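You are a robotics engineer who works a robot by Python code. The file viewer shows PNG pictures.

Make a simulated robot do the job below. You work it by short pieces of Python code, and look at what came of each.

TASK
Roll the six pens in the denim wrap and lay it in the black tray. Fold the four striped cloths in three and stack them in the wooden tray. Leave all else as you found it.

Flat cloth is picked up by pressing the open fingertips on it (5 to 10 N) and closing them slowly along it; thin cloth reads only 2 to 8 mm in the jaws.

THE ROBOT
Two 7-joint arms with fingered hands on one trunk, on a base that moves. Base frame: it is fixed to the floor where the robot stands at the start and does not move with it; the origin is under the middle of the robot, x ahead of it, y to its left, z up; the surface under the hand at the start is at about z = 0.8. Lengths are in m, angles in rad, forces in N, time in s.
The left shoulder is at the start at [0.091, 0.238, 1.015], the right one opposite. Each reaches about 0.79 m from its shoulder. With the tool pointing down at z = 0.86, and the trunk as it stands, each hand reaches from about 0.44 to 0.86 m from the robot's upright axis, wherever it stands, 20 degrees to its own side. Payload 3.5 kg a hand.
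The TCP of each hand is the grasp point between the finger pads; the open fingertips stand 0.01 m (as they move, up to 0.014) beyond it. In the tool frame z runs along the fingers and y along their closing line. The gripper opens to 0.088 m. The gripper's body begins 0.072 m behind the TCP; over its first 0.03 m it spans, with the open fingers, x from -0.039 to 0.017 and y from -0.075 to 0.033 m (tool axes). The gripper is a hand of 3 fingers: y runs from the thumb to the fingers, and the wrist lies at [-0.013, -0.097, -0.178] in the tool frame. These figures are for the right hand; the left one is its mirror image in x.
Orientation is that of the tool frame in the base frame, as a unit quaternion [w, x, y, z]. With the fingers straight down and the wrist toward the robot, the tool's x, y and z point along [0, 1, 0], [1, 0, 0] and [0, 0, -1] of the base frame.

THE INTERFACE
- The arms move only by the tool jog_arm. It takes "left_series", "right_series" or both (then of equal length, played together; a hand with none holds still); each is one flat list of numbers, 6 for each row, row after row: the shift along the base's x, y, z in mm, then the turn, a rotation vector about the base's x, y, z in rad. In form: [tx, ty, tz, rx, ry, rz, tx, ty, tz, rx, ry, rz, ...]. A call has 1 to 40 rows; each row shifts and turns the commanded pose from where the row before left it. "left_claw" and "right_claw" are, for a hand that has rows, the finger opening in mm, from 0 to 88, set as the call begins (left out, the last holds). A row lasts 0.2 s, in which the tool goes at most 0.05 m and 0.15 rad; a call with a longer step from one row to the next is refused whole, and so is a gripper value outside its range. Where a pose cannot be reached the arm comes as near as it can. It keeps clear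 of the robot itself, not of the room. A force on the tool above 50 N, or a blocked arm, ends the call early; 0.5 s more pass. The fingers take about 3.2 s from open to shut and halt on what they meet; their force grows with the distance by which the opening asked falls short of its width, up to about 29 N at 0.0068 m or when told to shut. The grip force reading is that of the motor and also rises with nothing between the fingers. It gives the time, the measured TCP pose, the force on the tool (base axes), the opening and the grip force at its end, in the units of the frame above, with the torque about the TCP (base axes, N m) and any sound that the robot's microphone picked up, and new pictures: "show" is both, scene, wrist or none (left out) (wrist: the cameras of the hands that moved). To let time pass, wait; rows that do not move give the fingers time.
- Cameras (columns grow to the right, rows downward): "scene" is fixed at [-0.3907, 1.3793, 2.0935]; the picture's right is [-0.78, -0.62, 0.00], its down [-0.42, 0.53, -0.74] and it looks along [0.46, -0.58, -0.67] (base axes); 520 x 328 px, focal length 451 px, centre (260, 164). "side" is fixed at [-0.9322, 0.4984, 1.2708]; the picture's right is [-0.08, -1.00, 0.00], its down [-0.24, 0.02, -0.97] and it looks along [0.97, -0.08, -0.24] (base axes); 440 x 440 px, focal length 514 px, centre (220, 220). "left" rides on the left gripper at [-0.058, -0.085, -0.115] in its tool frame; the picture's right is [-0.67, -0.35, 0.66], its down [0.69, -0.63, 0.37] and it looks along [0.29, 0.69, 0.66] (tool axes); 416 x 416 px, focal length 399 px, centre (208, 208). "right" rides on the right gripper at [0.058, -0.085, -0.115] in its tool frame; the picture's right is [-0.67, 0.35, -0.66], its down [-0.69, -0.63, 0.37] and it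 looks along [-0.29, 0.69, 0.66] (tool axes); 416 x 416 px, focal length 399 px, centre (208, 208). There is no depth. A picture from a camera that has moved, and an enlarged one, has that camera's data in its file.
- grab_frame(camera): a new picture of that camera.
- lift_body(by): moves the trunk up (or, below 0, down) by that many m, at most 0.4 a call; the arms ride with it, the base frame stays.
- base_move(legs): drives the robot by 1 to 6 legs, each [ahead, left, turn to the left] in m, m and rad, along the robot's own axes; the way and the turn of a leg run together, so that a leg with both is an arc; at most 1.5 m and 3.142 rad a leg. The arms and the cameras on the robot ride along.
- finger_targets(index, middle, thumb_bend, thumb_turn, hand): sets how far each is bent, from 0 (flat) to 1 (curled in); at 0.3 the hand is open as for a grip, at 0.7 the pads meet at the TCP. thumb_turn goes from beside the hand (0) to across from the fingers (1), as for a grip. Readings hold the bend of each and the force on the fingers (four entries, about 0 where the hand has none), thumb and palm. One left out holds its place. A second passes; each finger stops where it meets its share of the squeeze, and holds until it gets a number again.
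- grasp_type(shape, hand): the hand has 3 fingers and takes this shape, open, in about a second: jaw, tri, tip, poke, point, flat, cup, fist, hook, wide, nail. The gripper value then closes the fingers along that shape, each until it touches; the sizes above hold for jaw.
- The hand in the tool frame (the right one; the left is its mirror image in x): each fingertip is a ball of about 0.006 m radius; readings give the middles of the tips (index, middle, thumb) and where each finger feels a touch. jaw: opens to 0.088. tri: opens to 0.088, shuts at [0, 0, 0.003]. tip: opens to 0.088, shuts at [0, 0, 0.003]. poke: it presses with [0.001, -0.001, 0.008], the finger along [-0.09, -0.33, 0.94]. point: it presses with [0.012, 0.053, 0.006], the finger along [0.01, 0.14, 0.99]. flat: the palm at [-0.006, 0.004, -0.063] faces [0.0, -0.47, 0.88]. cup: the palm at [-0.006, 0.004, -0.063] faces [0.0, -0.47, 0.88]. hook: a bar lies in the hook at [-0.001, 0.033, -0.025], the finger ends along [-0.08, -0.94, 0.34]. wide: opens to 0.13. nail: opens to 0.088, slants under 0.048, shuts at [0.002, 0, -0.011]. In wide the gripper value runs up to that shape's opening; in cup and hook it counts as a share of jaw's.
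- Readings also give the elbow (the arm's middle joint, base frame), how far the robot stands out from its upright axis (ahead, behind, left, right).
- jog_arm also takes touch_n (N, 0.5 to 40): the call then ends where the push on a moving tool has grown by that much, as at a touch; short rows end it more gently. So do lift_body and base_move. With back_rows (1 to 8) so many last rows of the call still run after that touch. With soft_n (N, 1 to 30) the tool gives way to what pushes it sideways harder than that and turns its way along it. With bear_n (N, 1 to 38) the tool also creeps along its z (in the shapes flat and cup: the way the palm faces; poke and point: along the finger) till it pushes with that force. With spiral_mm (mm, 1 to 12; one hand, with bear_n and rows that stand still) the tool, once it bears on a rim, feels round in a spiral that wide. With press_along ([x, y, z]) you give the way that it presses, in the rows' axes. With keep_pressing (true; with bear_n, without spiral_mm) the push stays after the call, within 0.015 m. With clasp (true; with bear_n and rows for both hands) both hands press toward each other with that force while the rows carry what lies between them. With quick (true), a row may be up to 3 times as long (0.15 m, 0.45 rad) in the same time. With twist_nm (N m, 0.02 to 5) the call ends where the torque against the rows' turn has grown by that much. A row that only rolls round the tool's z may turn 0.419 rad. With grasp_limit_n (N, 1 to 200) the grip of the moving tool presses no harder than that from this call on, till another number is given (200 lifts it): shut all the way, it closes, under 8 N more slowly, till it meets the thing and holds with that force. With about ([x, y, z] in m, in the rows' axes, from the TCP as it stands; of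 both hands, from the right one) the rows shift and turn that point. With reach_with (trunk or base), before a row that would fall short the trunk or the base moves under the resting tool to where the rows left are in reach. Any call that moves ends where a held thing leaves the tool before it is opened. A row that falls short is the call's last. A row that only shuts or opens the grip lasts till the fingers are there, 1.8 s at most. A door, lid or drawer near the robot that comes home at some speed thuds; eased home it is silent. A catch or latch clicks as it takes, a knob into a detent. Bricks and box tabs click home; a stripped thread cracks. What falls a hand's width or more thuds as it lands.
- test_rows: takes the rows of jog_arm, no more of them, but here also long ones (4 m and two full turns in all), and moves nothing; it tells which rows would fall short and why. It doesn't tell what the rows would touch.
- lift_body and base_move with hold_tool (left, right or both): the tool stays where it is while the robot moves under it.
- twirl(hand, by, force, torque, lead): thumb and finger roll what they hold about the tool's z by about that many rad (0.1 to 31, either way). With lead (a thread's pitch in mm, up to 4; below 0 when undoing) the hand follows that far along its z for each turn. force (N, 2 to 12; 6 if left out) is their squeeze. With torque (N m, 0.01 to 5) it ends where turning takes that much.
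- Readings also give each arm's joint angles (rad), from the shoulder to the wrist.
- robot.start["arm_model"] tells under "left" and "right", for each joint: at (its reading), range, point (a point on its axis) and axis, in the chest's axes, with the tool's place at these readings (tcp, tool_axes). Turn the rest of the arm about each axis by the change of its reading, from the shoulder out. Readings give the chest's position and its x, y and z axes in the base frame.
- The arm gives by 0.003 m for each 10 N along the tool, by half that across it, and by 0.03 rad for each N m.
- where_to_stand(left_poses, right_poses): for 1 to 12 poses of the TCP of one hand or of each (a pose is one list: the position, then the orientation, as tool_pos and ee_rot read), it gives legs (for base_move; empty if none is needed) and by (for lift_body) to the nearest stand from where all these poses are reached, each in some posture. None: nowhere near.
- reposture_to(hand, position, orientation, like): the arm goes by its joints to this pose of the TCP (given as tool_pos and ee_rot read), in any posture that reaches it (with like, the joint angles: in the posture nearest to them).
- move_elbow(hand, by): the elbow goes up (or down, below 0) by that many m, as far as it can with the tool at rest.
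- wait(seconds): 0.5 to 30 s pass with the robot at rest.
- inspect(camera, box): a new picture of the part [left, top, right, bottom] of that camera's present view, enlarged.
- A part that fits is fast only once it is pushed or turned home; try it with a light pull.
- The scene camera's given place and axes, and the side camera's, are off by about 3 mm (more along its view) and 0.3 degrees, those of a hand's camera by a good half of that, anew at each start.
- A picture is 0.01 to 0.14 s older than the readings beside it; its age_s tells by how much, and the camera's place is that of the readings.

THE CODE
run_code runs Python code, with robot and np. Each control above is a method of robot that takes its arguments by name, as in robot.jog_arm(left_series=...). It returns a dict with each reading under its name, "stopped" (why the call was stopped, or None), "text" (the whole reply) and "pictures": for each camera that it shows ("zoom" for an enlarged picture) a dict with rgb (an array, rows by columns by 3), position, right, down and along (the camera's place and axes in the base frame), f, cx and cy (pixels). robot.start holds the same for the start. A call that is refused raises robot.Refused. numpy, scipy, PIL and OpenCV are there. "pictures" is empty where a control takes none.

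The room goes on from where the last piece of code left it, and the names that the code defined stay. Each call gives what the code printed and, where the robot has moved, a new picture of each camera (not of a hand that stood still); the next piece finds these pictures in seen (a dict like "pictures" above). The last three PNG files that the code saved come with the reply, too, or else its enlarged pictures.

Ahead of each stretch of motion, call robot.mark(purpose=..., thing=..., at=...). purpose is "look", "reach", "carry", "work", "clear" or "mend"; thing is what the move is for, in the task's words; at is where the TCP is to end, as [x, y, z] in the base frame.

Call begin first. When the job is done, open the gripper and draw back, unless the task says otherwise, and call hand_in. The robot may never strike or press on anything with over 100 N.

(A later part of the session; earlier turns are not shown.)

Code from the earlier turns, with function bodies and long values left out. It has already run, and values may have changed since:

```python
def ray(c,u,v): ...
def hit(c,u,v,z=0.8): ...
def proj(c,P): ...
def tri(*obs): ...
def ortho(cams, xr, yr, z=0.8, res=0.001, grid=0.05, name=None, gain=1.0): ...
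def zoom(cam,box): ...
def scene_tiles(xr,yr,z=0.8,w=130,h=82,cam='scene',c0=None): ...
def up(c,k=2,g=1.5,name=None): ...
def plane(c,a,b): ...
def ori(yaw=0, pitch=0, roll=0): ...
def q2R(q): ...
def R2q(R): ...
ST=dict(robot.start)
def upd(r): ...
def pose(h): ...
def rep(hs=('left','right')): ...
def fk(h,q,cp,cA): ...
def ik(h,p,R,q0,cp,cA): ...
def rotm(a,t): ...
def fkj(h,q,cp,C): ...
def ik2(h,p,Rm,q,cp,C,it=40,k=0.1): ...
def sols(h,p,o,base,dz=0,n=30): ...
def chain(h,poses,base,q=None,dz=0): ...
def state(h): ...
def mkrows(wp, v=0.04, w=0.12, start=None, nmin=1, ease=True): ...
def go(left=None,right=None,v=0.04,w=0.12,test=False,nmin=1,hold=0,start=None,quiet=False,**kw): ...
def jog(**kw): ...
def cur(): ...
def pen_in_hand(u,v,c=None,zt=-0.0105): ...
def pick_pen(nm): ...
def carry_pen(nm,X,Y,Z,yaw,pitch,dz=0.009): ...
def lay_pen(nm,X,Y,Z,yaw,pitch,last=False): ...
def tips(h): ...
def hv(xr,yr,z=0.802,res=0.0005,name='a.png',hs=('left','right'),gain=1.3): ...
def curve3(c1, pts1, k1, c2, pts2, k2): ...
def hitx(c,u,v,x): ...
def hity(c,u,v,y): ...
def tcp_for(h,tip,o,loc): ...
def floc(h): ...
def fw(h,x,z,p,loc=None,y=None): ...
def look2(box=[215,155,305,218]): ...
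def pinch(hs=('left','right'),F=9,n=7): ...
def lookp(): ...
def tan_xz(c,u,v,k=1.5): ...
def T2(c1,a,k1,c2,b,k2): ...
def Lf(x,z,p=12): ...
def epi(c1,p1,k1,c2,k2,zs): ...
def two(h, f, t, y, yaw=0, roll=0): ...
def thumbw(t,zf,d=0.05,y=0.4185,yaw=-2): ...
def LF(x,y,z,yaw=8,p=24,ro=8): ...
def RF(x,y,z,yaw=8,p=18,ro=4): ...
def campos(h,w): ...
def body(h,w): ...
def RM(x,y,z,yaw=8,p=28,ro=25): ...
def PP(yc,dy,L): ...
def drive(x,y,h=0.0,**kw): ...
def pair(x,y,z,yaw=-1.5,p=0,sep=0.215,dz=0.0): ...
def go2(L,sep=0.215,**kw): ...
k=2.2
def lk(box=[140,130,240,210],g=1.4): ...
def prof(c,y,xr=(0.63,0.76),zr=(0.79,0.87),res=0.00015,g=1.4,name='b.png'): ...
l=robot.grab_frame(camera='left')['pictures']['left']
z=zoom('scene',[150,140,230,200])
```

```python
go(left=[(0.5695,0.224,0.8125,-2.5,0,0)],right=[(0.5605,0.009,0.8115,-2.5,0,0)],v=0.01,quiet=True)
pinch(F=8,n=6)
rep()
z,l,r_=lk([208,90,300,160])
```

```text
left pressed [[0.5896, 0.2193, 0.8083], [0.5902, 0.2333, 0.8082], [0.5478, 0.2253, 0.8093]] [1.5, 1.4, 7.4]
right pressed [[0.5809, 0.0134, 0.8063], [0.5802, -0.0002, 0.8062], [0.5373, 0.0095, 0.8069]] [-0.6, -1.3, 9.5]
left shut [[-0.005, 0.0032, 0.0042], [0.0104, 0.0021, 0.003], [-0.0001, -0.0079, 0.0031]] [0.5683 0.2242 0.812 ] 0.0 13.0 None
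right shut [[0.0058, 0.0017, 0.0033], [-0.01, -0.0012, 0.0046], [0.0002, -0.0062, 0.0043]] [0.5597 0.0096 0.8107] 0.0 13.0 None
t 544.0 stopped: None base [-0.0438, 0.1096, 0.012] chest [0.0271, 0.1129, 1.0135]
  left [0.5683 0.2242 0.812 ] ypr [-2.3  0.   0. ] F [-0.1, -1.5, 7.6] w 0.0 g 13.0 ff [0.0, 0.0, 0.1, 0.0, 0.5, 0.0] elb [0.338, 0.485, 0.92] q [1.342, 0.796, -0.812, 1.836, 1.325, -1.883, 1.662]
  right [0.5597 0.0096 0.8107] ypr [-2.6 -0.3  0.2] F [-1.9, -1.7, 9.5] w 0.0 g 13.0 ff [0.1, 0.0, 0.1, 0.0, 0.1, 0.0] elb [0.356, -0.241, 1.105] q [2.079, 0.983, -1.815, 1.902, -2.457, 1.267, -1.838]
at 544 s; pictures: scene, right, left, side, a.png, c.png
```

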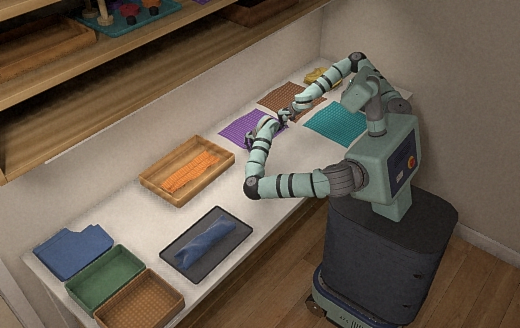

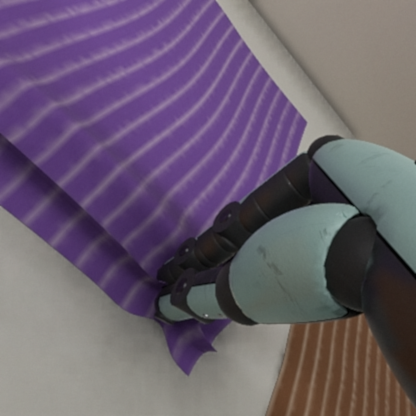

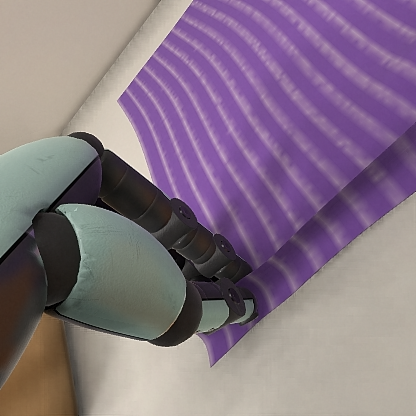

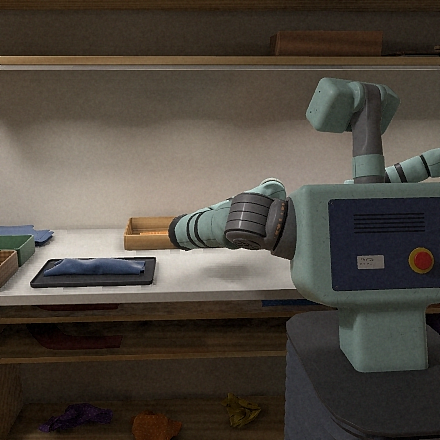

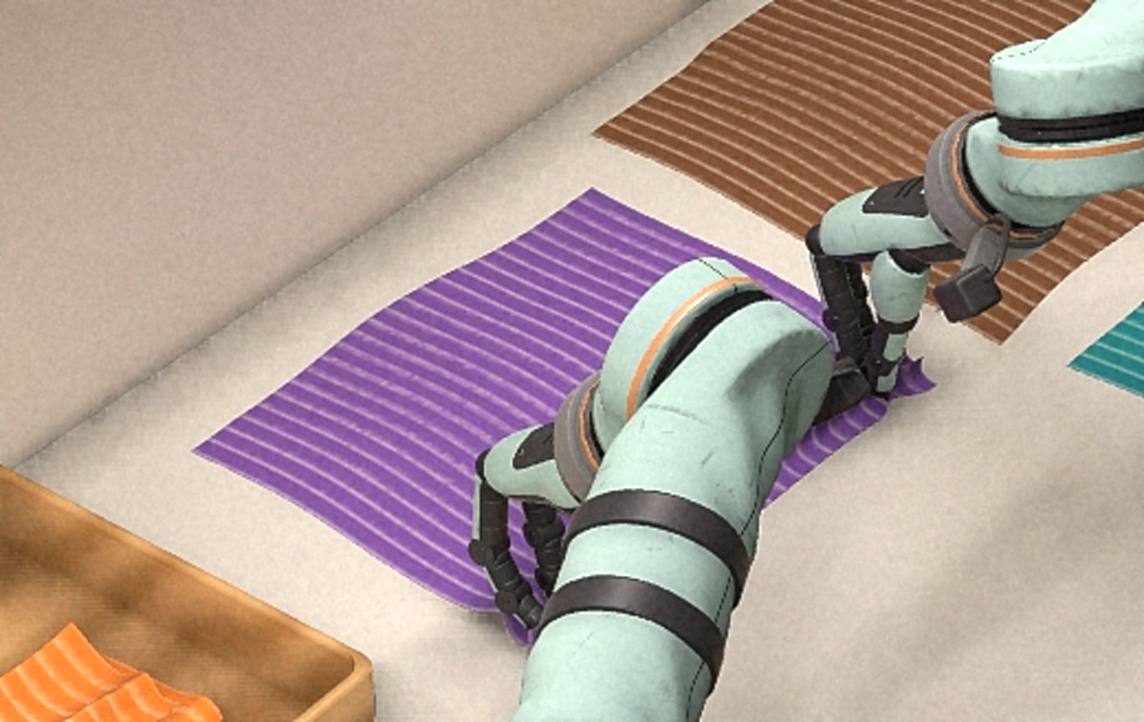

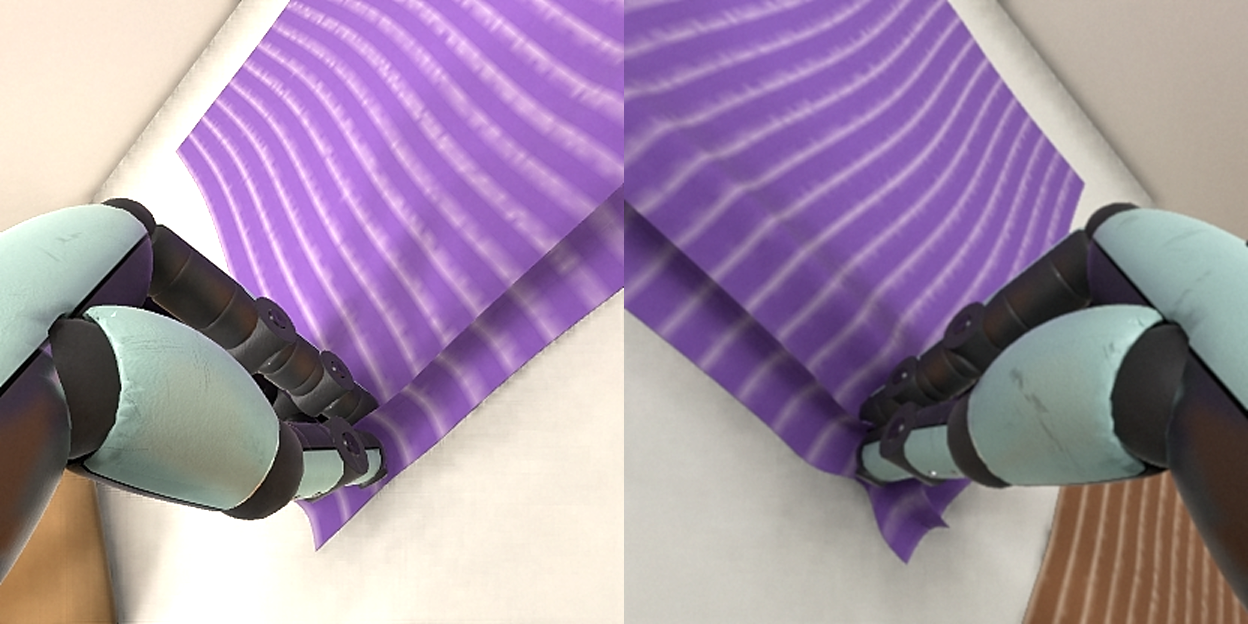

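```python
L=[(0.565,0.117,0.835,-2.3,0),(0.595,0.117,0.92,-1.5,-7),(0.64,0.119,1.01,0,-16),(0.675,0.122,1.10,0.7,-26)]
go2(L,test=True)
robot.mark(purpose='carry',thing='purple striped cloth',at=[0.72,0.61,1.05])
go2(L,v=0.02,hold=1)
print(ST['left_fingertips'],ST['right_fingertips'])
z,l,r_=lk([195,55,305,165])
sd=zoom('side',[220,120,370,260]);up(sd,2.2,1.8,'b.png')
```

```text
9 rows: every row is in reach
left fingertips at the last pose, as now bent (base frame): [[0.679, 0.224, 1.092], [0.677, 0.239, 1.093], [0.668, 0.229, 1.088]]
right fingertips at the last pose, as now bent (base frame): [[0.68, 0.02, 1.093], [0.678, 0.004, 1.091], [0.673, 0.014, 1.089]]
t 547.8 stopped: None base [-0.0438, 0.1096, 0.012] chest [0.0308, 0.1128, 1.013]
  left [0.6749 0.2292 1.0944] ypr [  0.5 -25.6   0.3] F [1.3, -2.2, -2.8] w 0.0 g 13.1 ff [0.0, 0.0, 0.0, 0.0, 0.0, 0.0] elb [0.373, 0.435, 1.052] q [1.831, 0.759, -0.668, 1.464, 1.215, -1.836, 1.4]
  right [0.6773 0.0139 1.0948] ypr [  1.1 -25.4  -0.3] F [1.1, -0.5, -2.9] w 0.0 g 12.7 ff [0.0, 0.0, 0.0, 0.0, 0.0, 0.0] elb [0.322, -0.219, 1.192] q [2.421, 0.986, -1.684, 1.478, -2.321, 1.222, -2.272]
[[-0.005, 0.0032, 0.0042], [0.0101, 0.0007, 0.0029], [-0.0001, -0.0079, 0.0031]] [[0.0055, 0.0012, 0.0028], [-0.01, -0.0012, 0.0046], [0.0002, -0.0062, 0.0043]]
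at 548 s; pictures: scene, right, left, side, a.png, c.png, b.png
```

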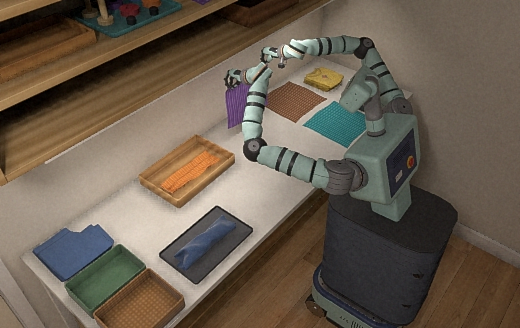

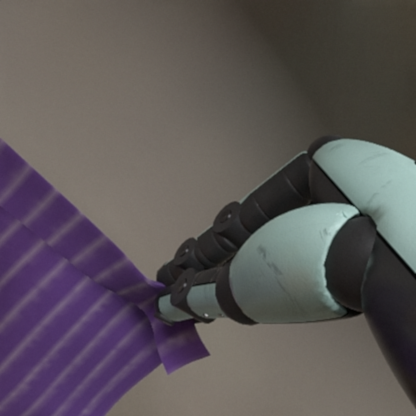

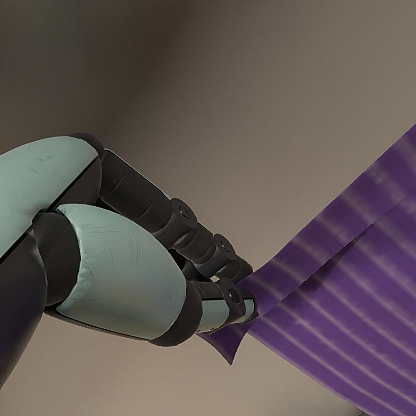

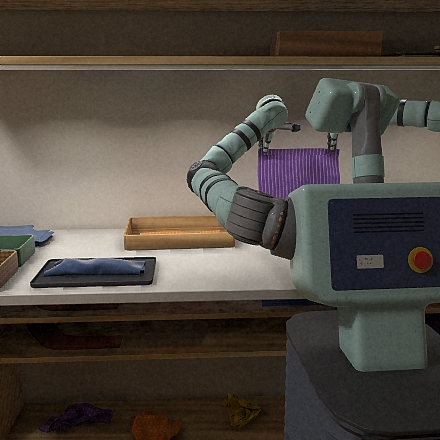

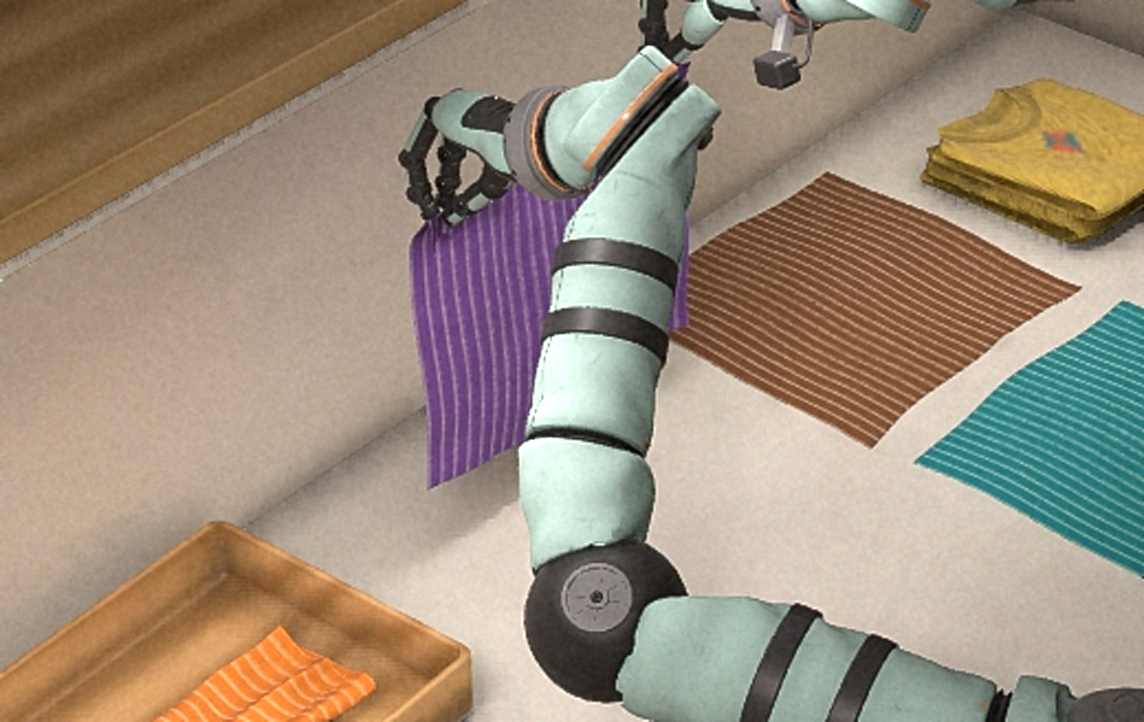

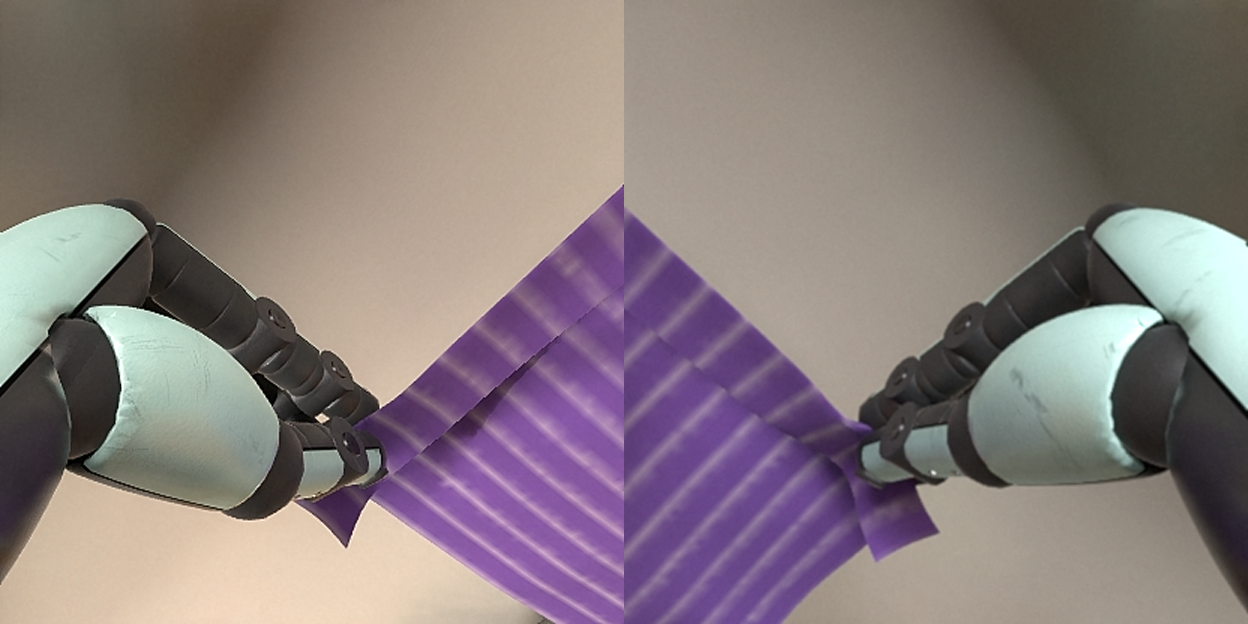

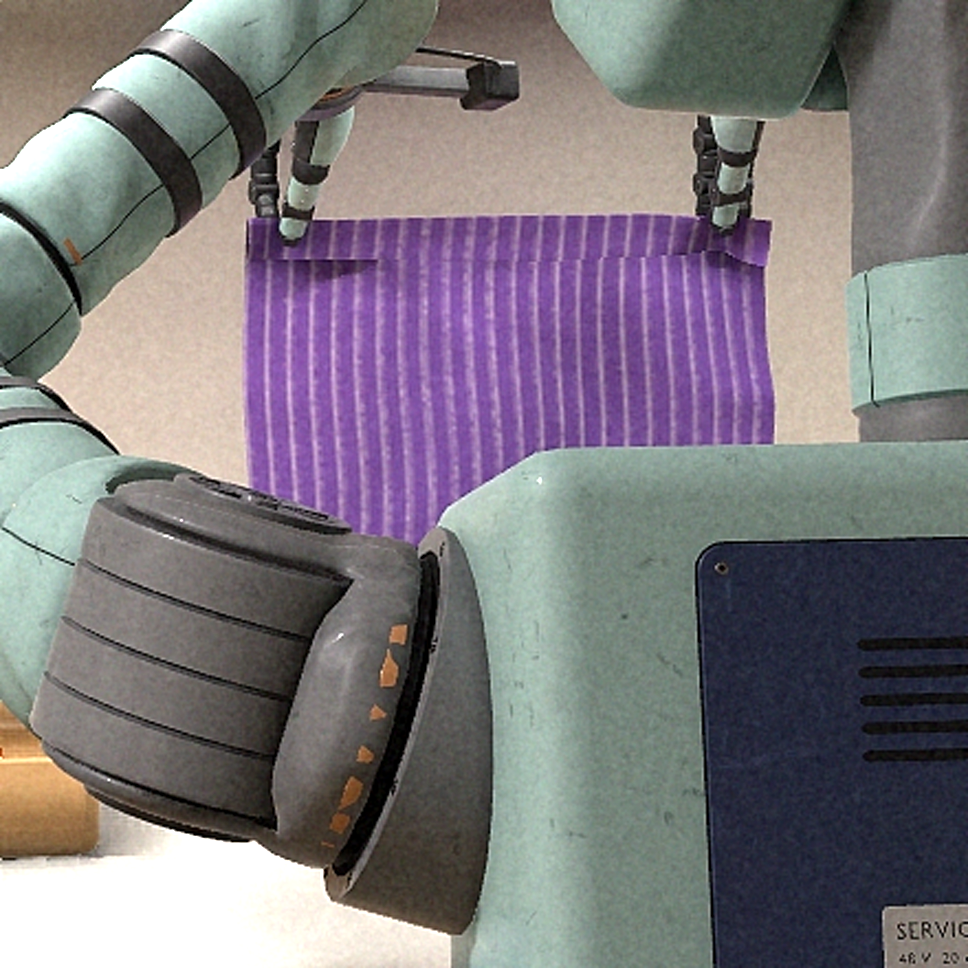

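```python
for p in [(428,490),(688,328)]:
    print(p,[hitx(z,p[0]/k,p[1]/k,x).round(3).tolist() for x in (0.665,0.675,0.685)])
for p in [(247,222),(770,222),(247,480),(775,440)]: print(p,hitx(sd,p[0]/k,p[1]/k,0.675).round(3))
drive(-0.015,0.49)
z=zoom('scene',[125,95,250,212]);up(z,2.2,1.5,'a.png')
```

```text
(428, 490) [[0.665, 0.274, 0.901], [0.675, 0.264, 0.89], [0.685, 0.253, 0.878]]
(688, 328) [[0.665, -0.003, 0.877], [0.675, -0.016, 0.866], [0.685, -0.029, 0.854]]
(247, 222) [0.675 0.245 1.093]
(770, 222) [ 0.675 -0.015  1.091]
(247, 480) [0.675 0.243 0.966]
(775, 440) [ 0.675 -0.024  0.982]
t 551.0 stopped: None base [-0.009, 0.4957, 0.0] chest [0.0619, 0.4936, 1.013]
  left [0.7073 0.6031 1.0944] ypr [ -0.1 -25.8   0.4] F [-0.4, -2.5, -2.0] w 0.0 g 13.0 ff [0.0, 0.0, 0.0, 0.0, 0.1, 0.1] elb [0.408, 0.811, 1.052] q [1.827, 0.759, -0.668, 1.47, 1.21, -1.833, 1.4]
  right [0.7073 0.3879 1.0946] ypr [  0.5 -25.4  -0.4] F [0.8, 0.1, -1.2] w 0.0 g 12.6 ff [0.0, 0.1, 0.0, 0.0, 0.1, 0.0] elb [0.35, 0.157, 1.192] q [2.421, 0.986, -1.684, 1.478, -2.321, 1.222, -2.271]
at 552 s; pictures: scene, right, left, side, a.png
```

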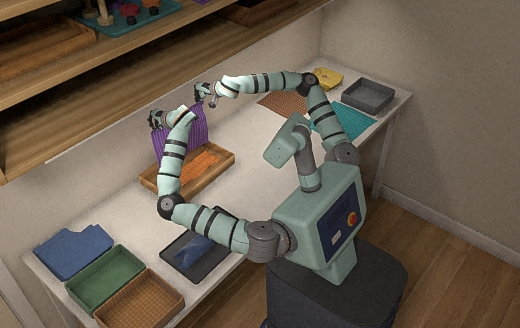

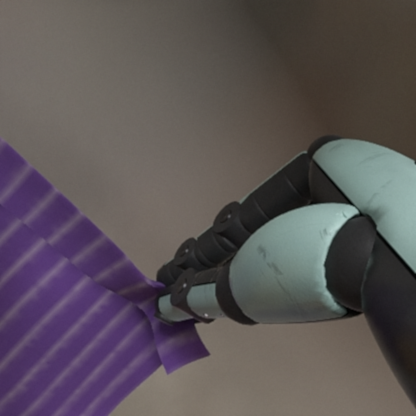

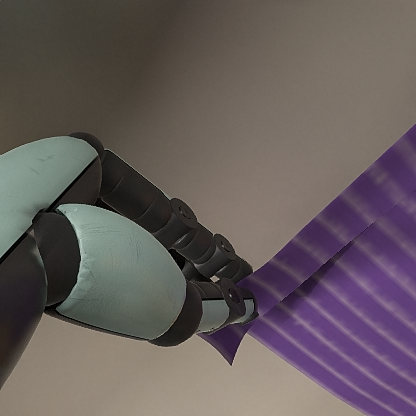

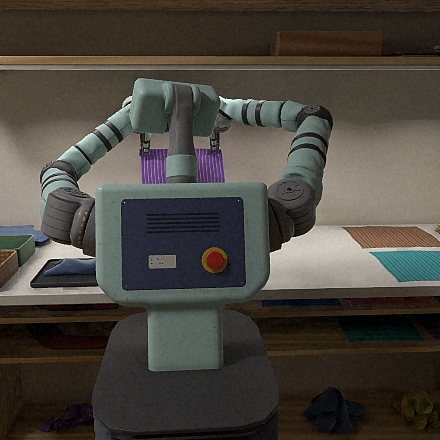

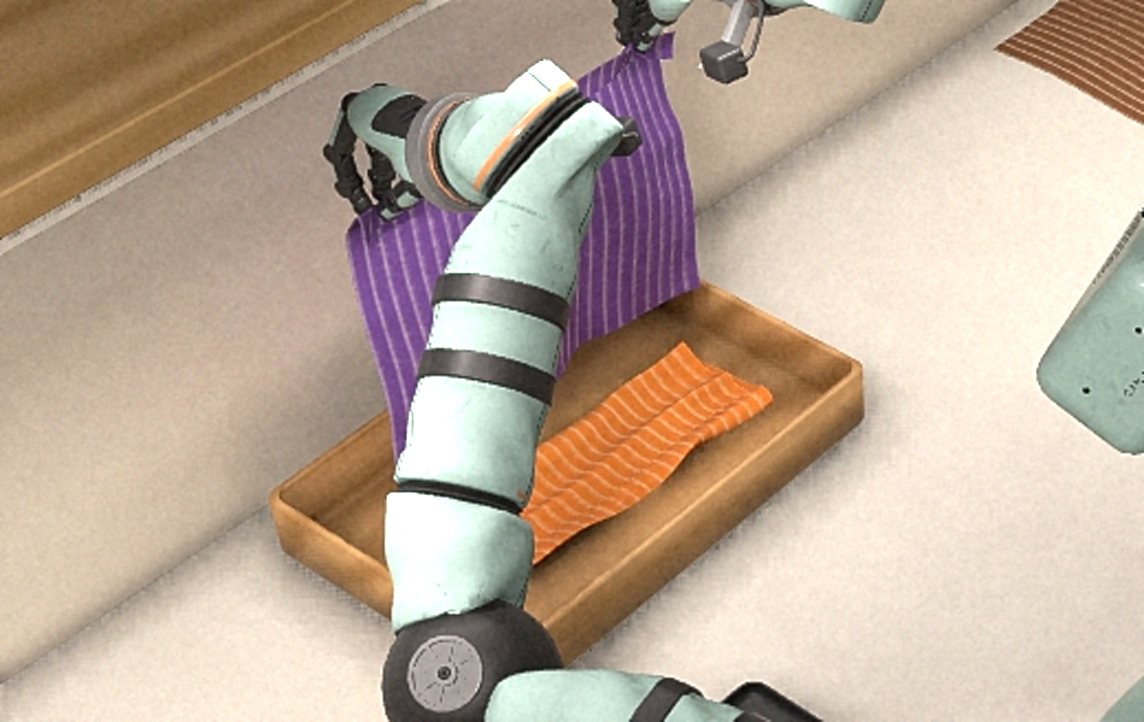

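```python
print([hitx(z,700/k,287/k,x).round(3).tolist() for x in (0.695,0.705,0.715)])
yc=0.502
def st1(xf,z0,yaw=1):
    go2([(xf+0.008,yc,z0+0.229,yaw,-22)],v=0.012,hold=1,quiet=True)
    go2([(xf-0.003,yc,z0+0.215,yaw,-21),(xf-0.035,yc,z0+0.189,yaw,-19),(xf-0.0665,yc,z0+0.16,yaw,-15)],v=0.01)
def st2(xf,z0,yaw=1,d=0.0):
    go2([(xf-0.055,yc,z0+0.148+d,yaw,-13),(xf-0.02,yc,z0+0.113+d,yaw,-7),(xf+0.015,yc,z0+0.078+d,yaw,-2)],v=0.01)
def st3(xf,z0,yaw=1,d=0.0):
    go2([(xf+0.012+d,yc,z0+0.065,yaw,0),(xf-0.012+d,yc,z0+0.047,yaw,9),(xf-0.037+d,yc,z0+0.034,yaw,19)],v=0.008,w=0.06)
robot.mark(purpose='work',thing='purple striped cloth: fold in three on the stack',at=[0.673,0.61,0.84])
st1(0.710,0.819)
z=zoom('scene',[132,115,242,212]);up(z,2.2,1.4,'a.png')
```

```text
[[0.695, 0.368, 0.88], [0.705, 0.358, 0.869], [0.715, 0.349, 0.858]]
t 556.9 stopped: None base [-0.0091, 0.4955, 0.0] chest [0.0614, 0.4926, 1.0131]
  left [0.6413 0.6096 0.9787] ypr [  1.  -15.   -0.1] F [0.6, -1.2, -1.0] w 0.0 g 13.0 ff [0.1, 0.0, 0.1, 0.1, 0.0, 0.0] elb [0.393, 0.853, 0.997] q [1.602, 0.848, -0.696, 1.808, 1.396, -2.035, 1.705]
  right [0.6446 0.3947 0.9798] ypr [  0.9 -14.8  -0.3] F [0.4, -0.2, -1.6] w 0.0 g 13.1 ff [0.0, 0.1, 0.0, 0.0, 0.0, 0.1] elb [0.354, 0.136, 1.17] q [2.328, 1.044, -1.728, 1.789, -2.374, 1.295, -2.077]
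at 557 s; pictures: scene, right, left, side, a.png
```

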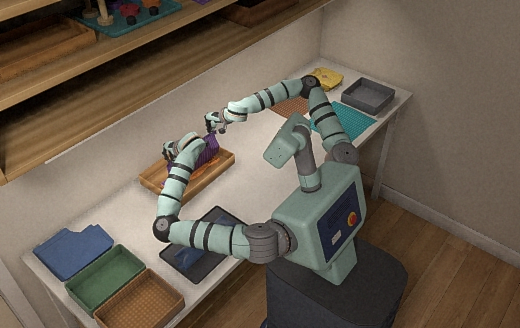

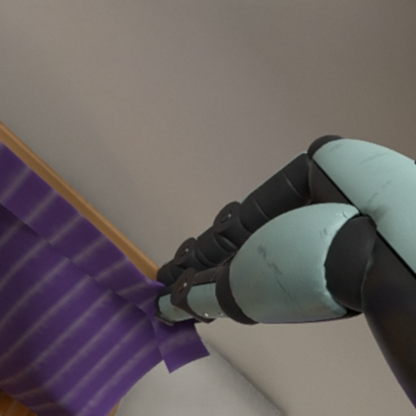

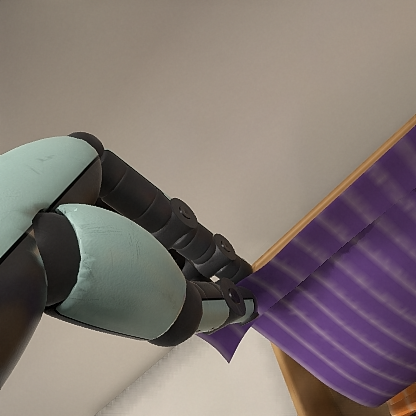

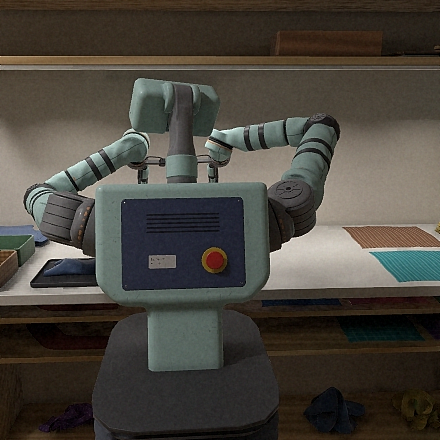

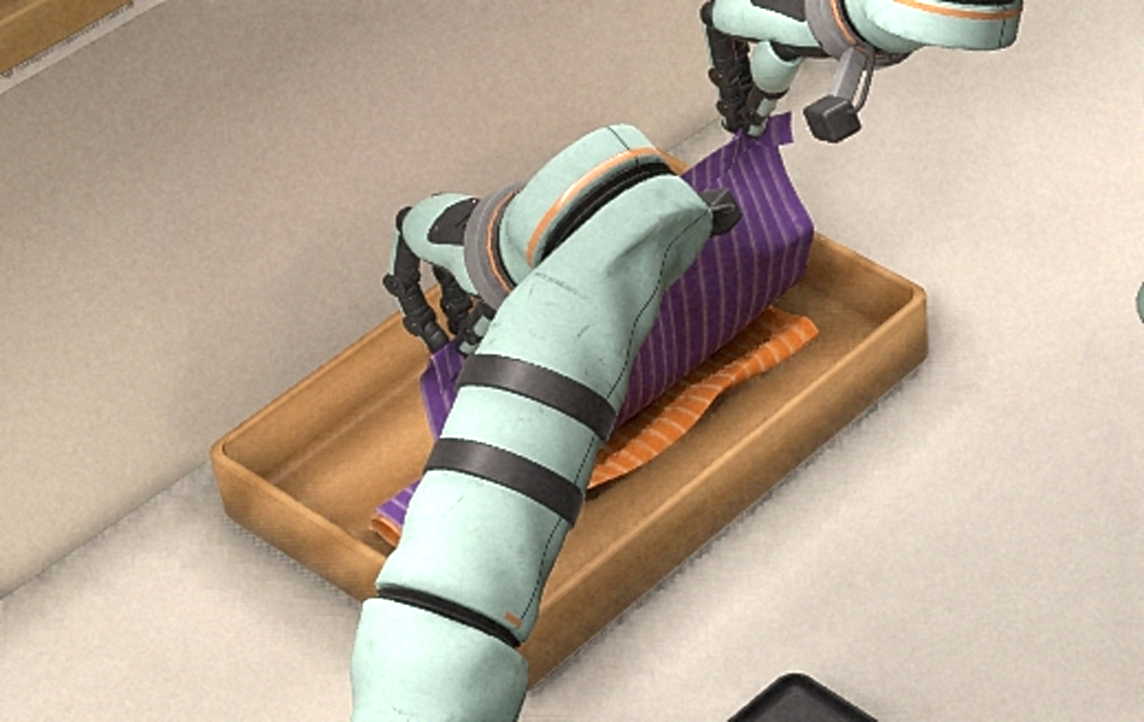

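```python
print(hit(z,378/k,508/k,0.823).round(3),hit(z,418/k,482/k,0.823).round(3),hit(z,372/k,522/k,0.817).round(3))
st2(0.710,0.819)
z,l,r_=lk()
im=ortho(z,(0.60,0.80),(0.33,0.67),z=0.822,res=0.0004,name='b.png',gain=1.3,grid=0.02)
```

```text
[0.714 0.628 0.823] [0.712 0.601 0.823] [0.714 0.634 0.817]
t 560.0 stopped: None base [-0.0091, 0.4955, 0.0] chest [0.062, 0.4927, 1.013]
  left [0.7231 0.6093 0.8969] ypr [ 1.  -1.9  0.1] F [-1.5, -0.5, -1.3] w 0.0 g 12.8 ff [0.0, 0.0, 0.0, 0.1, 0.1, 0.0] elb [0.411, 0.798, 0.979] q [1.618, 0.648, -0.731, 1.246, 1.3, -1.766, 1.312]
  right [0.7273 0.3945 0.897 ] ypr [ 1.1 -1.8 -0. ] F [0.0, -0.8, -0.9] w 0.0 g 12.8 ff [0.0, 0.1, 0.1, 0.1, 0.0, 0.1] elb [0.403, 0.193, 1.108] q [2.114, 0.787, -1.696, 1.211, -2.056, 1.15, -2.457]
at 560 s; pictures: scene, right, left, side, a.png, c.png, b.png
```

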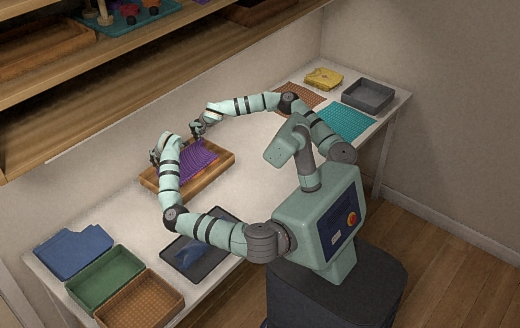

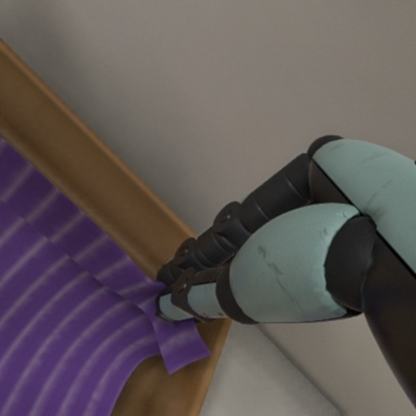

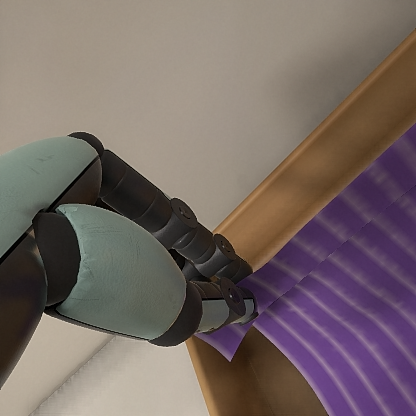

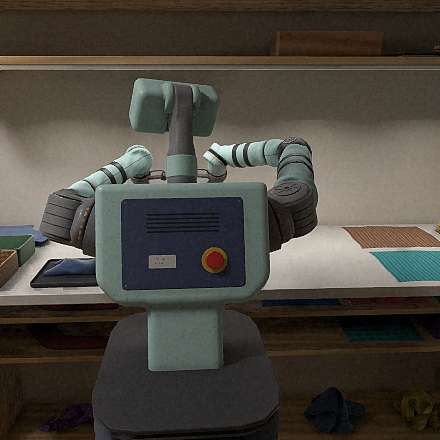

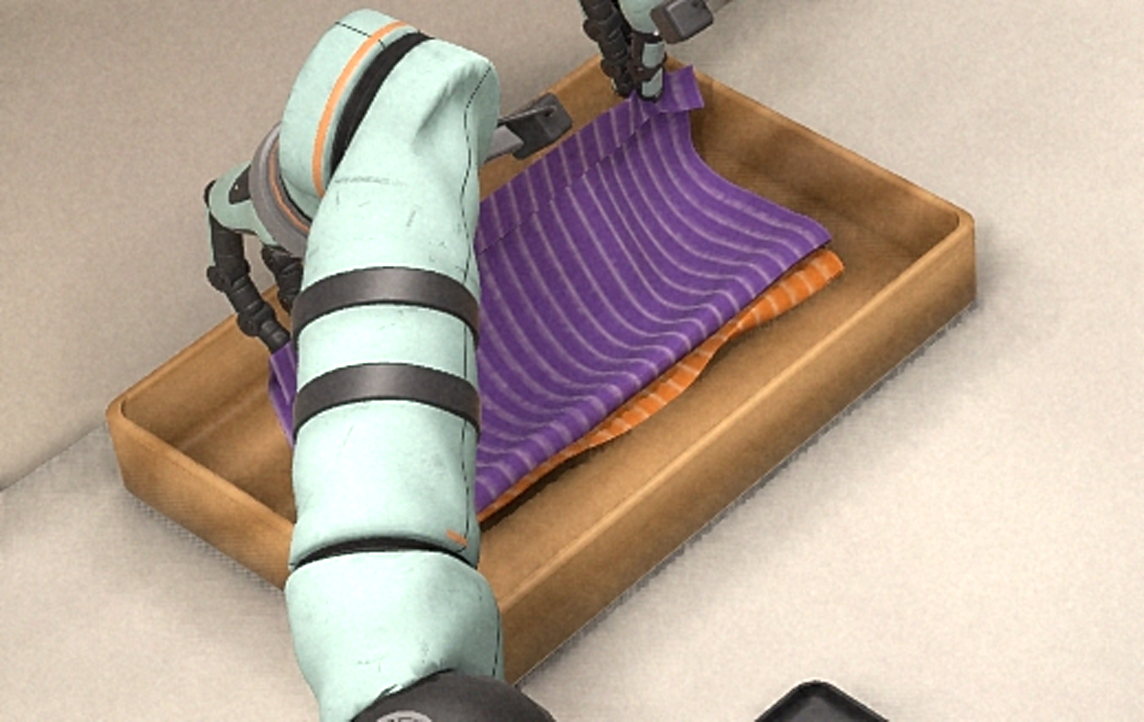

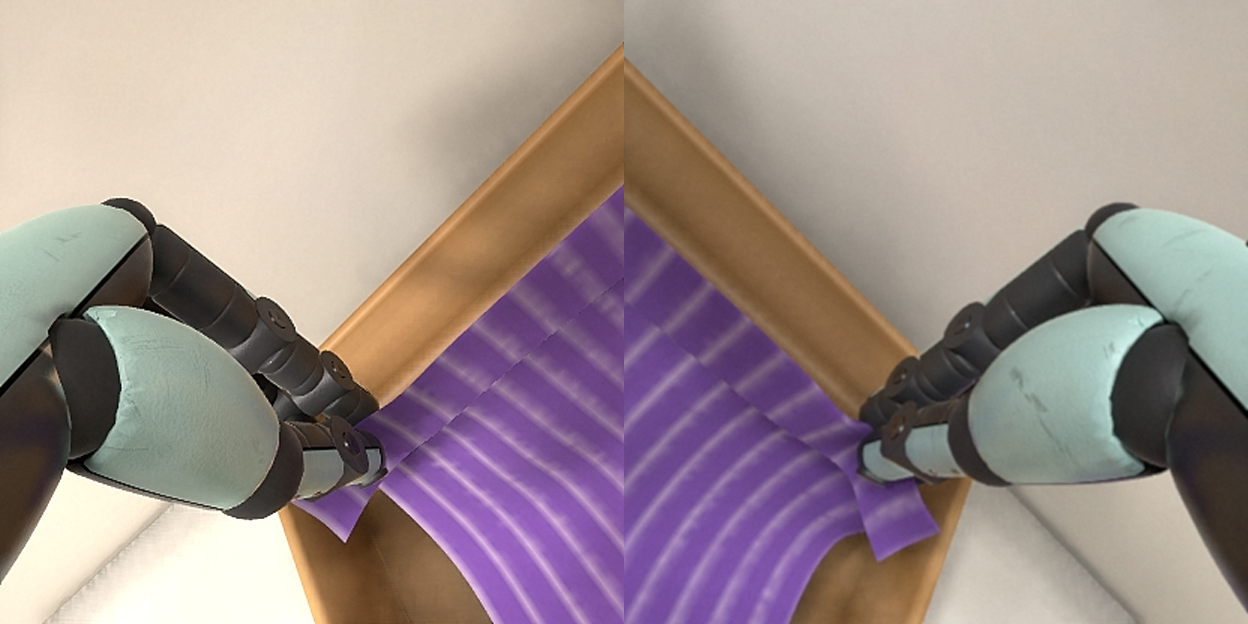

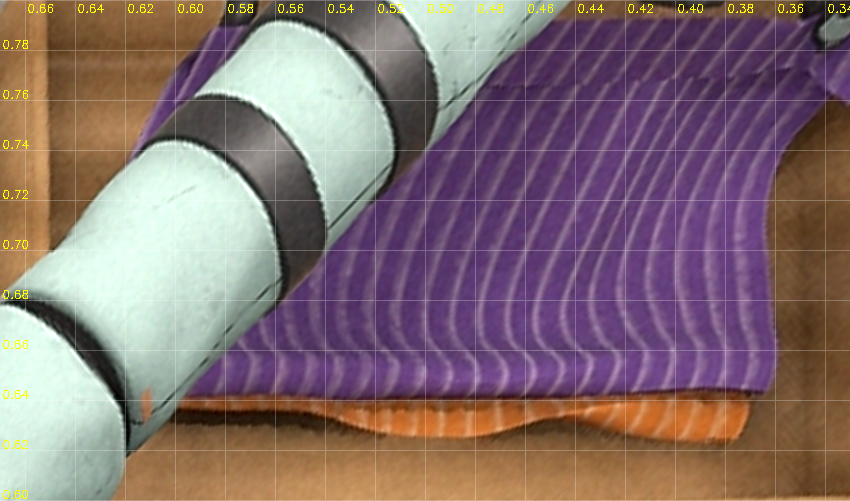

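```python
st3(0.710,0.819)
z,l,r_=lk()
hv((0.60,0.76),(0.34,0.66),z=0.83,res=0.0005,name='b.png',gain=1.6)
```

```text
t 562.5 stopped: None base [-0.009, 0.4955, 0.0] chest [0.0621, 0.4926, 1.013]
  left [0.6719 0.6099 0.8535] ypr [ 1.  19.1 -0.1] F [2.1, -1.7, -0.4] w 0.0 g 13.4 ff [0.0, 0.1, 0.0, 0.1, 0.0, 0.0] elb [0.412, 0.787, 0.974] q [1.616, 0.609, -0.735, 1.14, 1.667, -2.054, 1.403]
  right [0.675  0.395  0.8523] ypr [ 1.1 18.6  0.2] F [-0.2, -0.7, 0.1] w 0.0 g 12.9 ff [0.0, 0.0, 0.0, 0.1, 0.0, 0.1] elb [0.409, 0.206, 1.093] q [2.072, 0.731, -1.7, 1.115, -1.813, 1.382, -2.73]
at 563 s; pictures: scene, right, left, side, a.png, c.png, b.png
```

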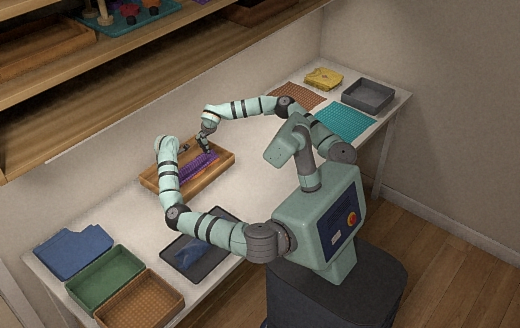

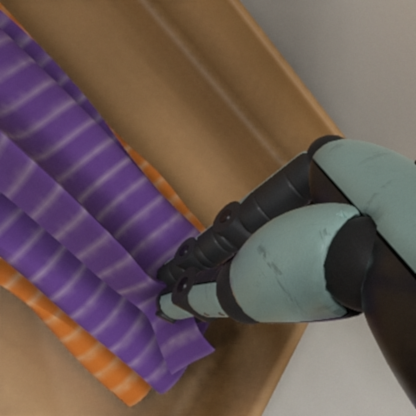

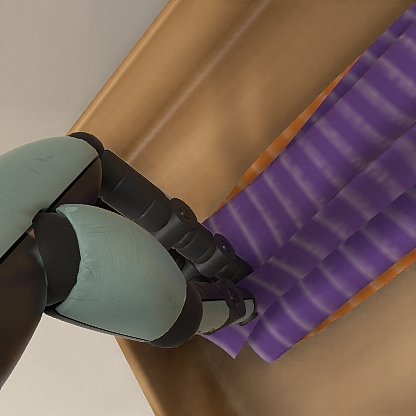

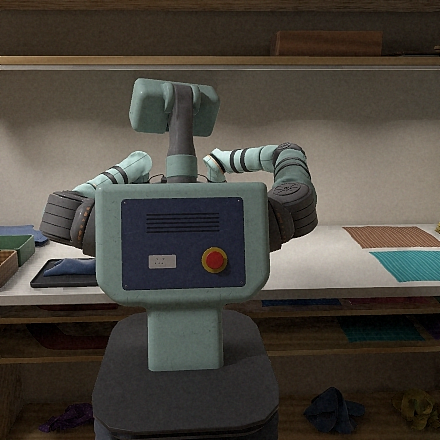

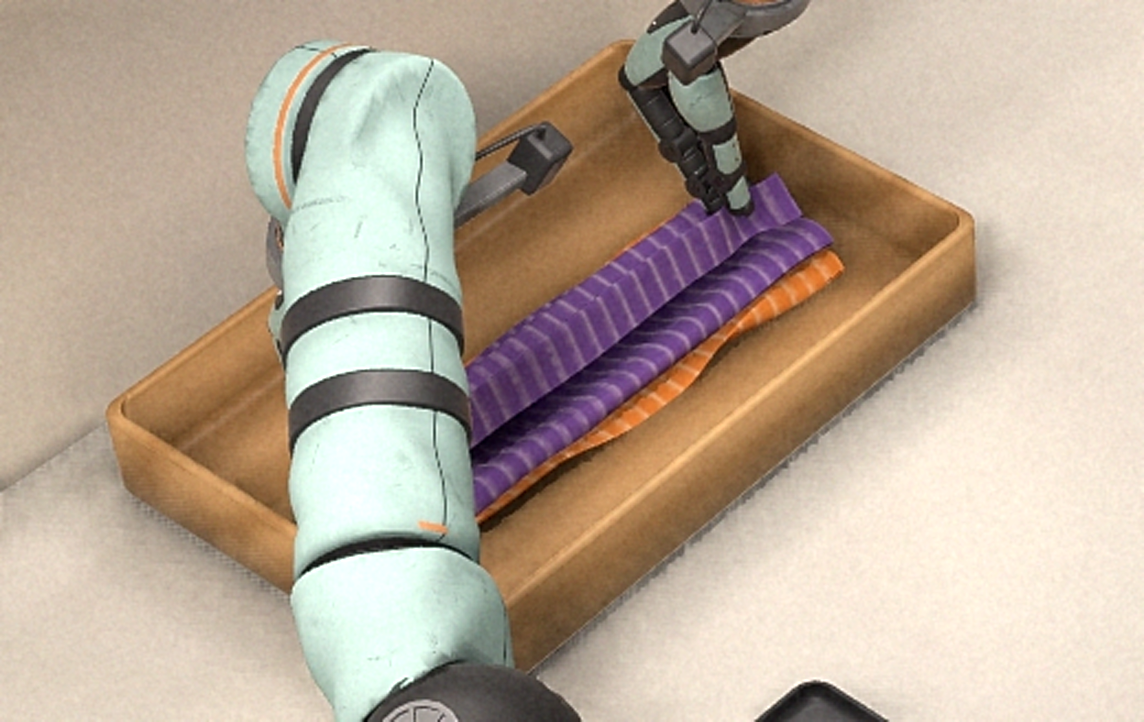

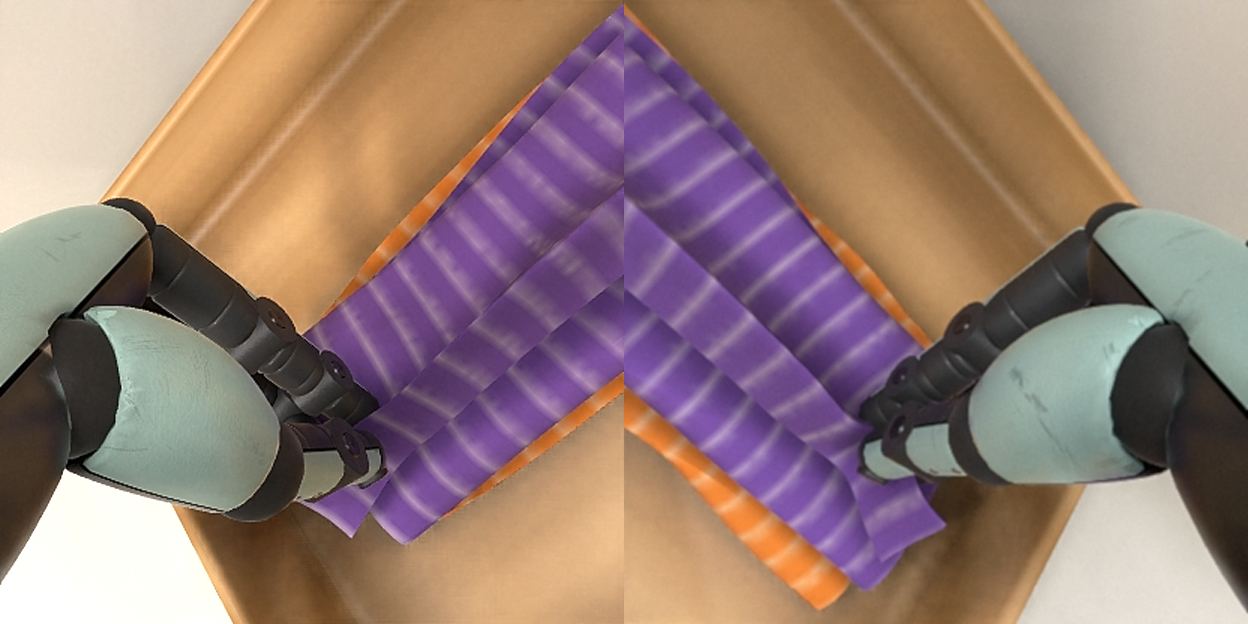

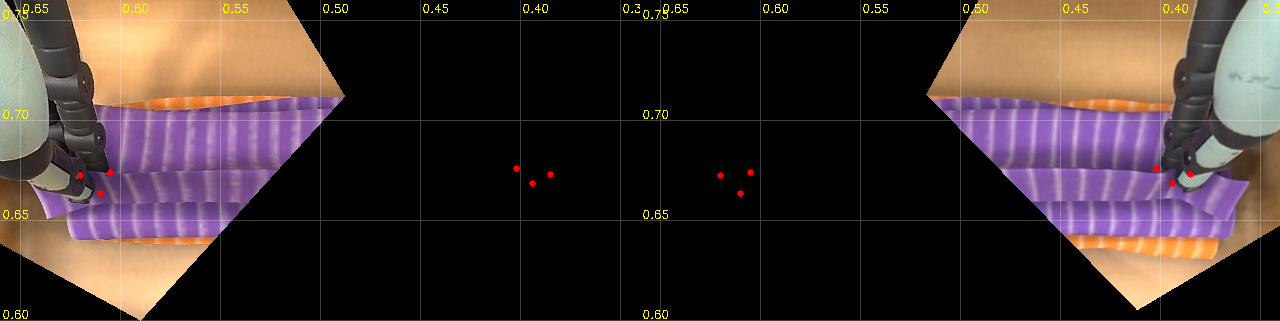

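```python
go2([(0.671,yc,0.840,1,19)],v=0.005,quiet=True)
robot.mark(purpose='work',thing='purple striped cloth: let go and smooth the top layer',at=[0.670,0.61,0.823])
go2([(0.672,yc,0.8405,1,10),(0.672,yc,0.84,1,-3)],v=0.005,w=0.07,left_claw=13,right_claw=13)
print(tips('left').round(4),tips('right').round(4))
z,l,r_=lk()
hv((0.60,0.76),(0.34,0.66),z=0.835,res=0.0005,name='b.png',gain=1.6)
```

```text
t 566.1 stopped: None base [-0.0091, 0.4955, 0.0] chest [0.0618, 0.4927, 1.013]
  left [0.6695 0.6105 0.8402] ypr [ 1.2 -3.1  0.1] F [1.4, -0.7, -2.1] w 0.0133 g 0.2 ff [0.0, 0.1, 0.0, 0.0, 0.0, 0.0] elb [0.388, 0.837, 0.933] q [1.422, 0.728, -0.752, 1.588, 1.243, -1.815, 1.518]
  right [0.6735 0.3944 0.8398] ypr [ 0.8 -2.9 -0. ] F [0.4, -1.4, 0.5] w 0.0141 g 0.0 ff [0.1, 0.1, 0.1, 0.0, 0.0, 0.0] elb [0.395, 0.161, 1.099] q [2.07, 0.887, -1.758, 1.56, -2.297, 1.127, -2.101]
[[0.6825 0.6065 0.8383]
 [0.6807 0.6195 0.8379]
 [0.656  0.6098 0.8359]] [[0.6867 0.3999 0.838 ]
 [0.6868 0.385  0.8367]
 [0.6596 0.3945 0.8372]]
at 566 s; pictures: scene, right, left, side, a.png, c.png, b.png
```

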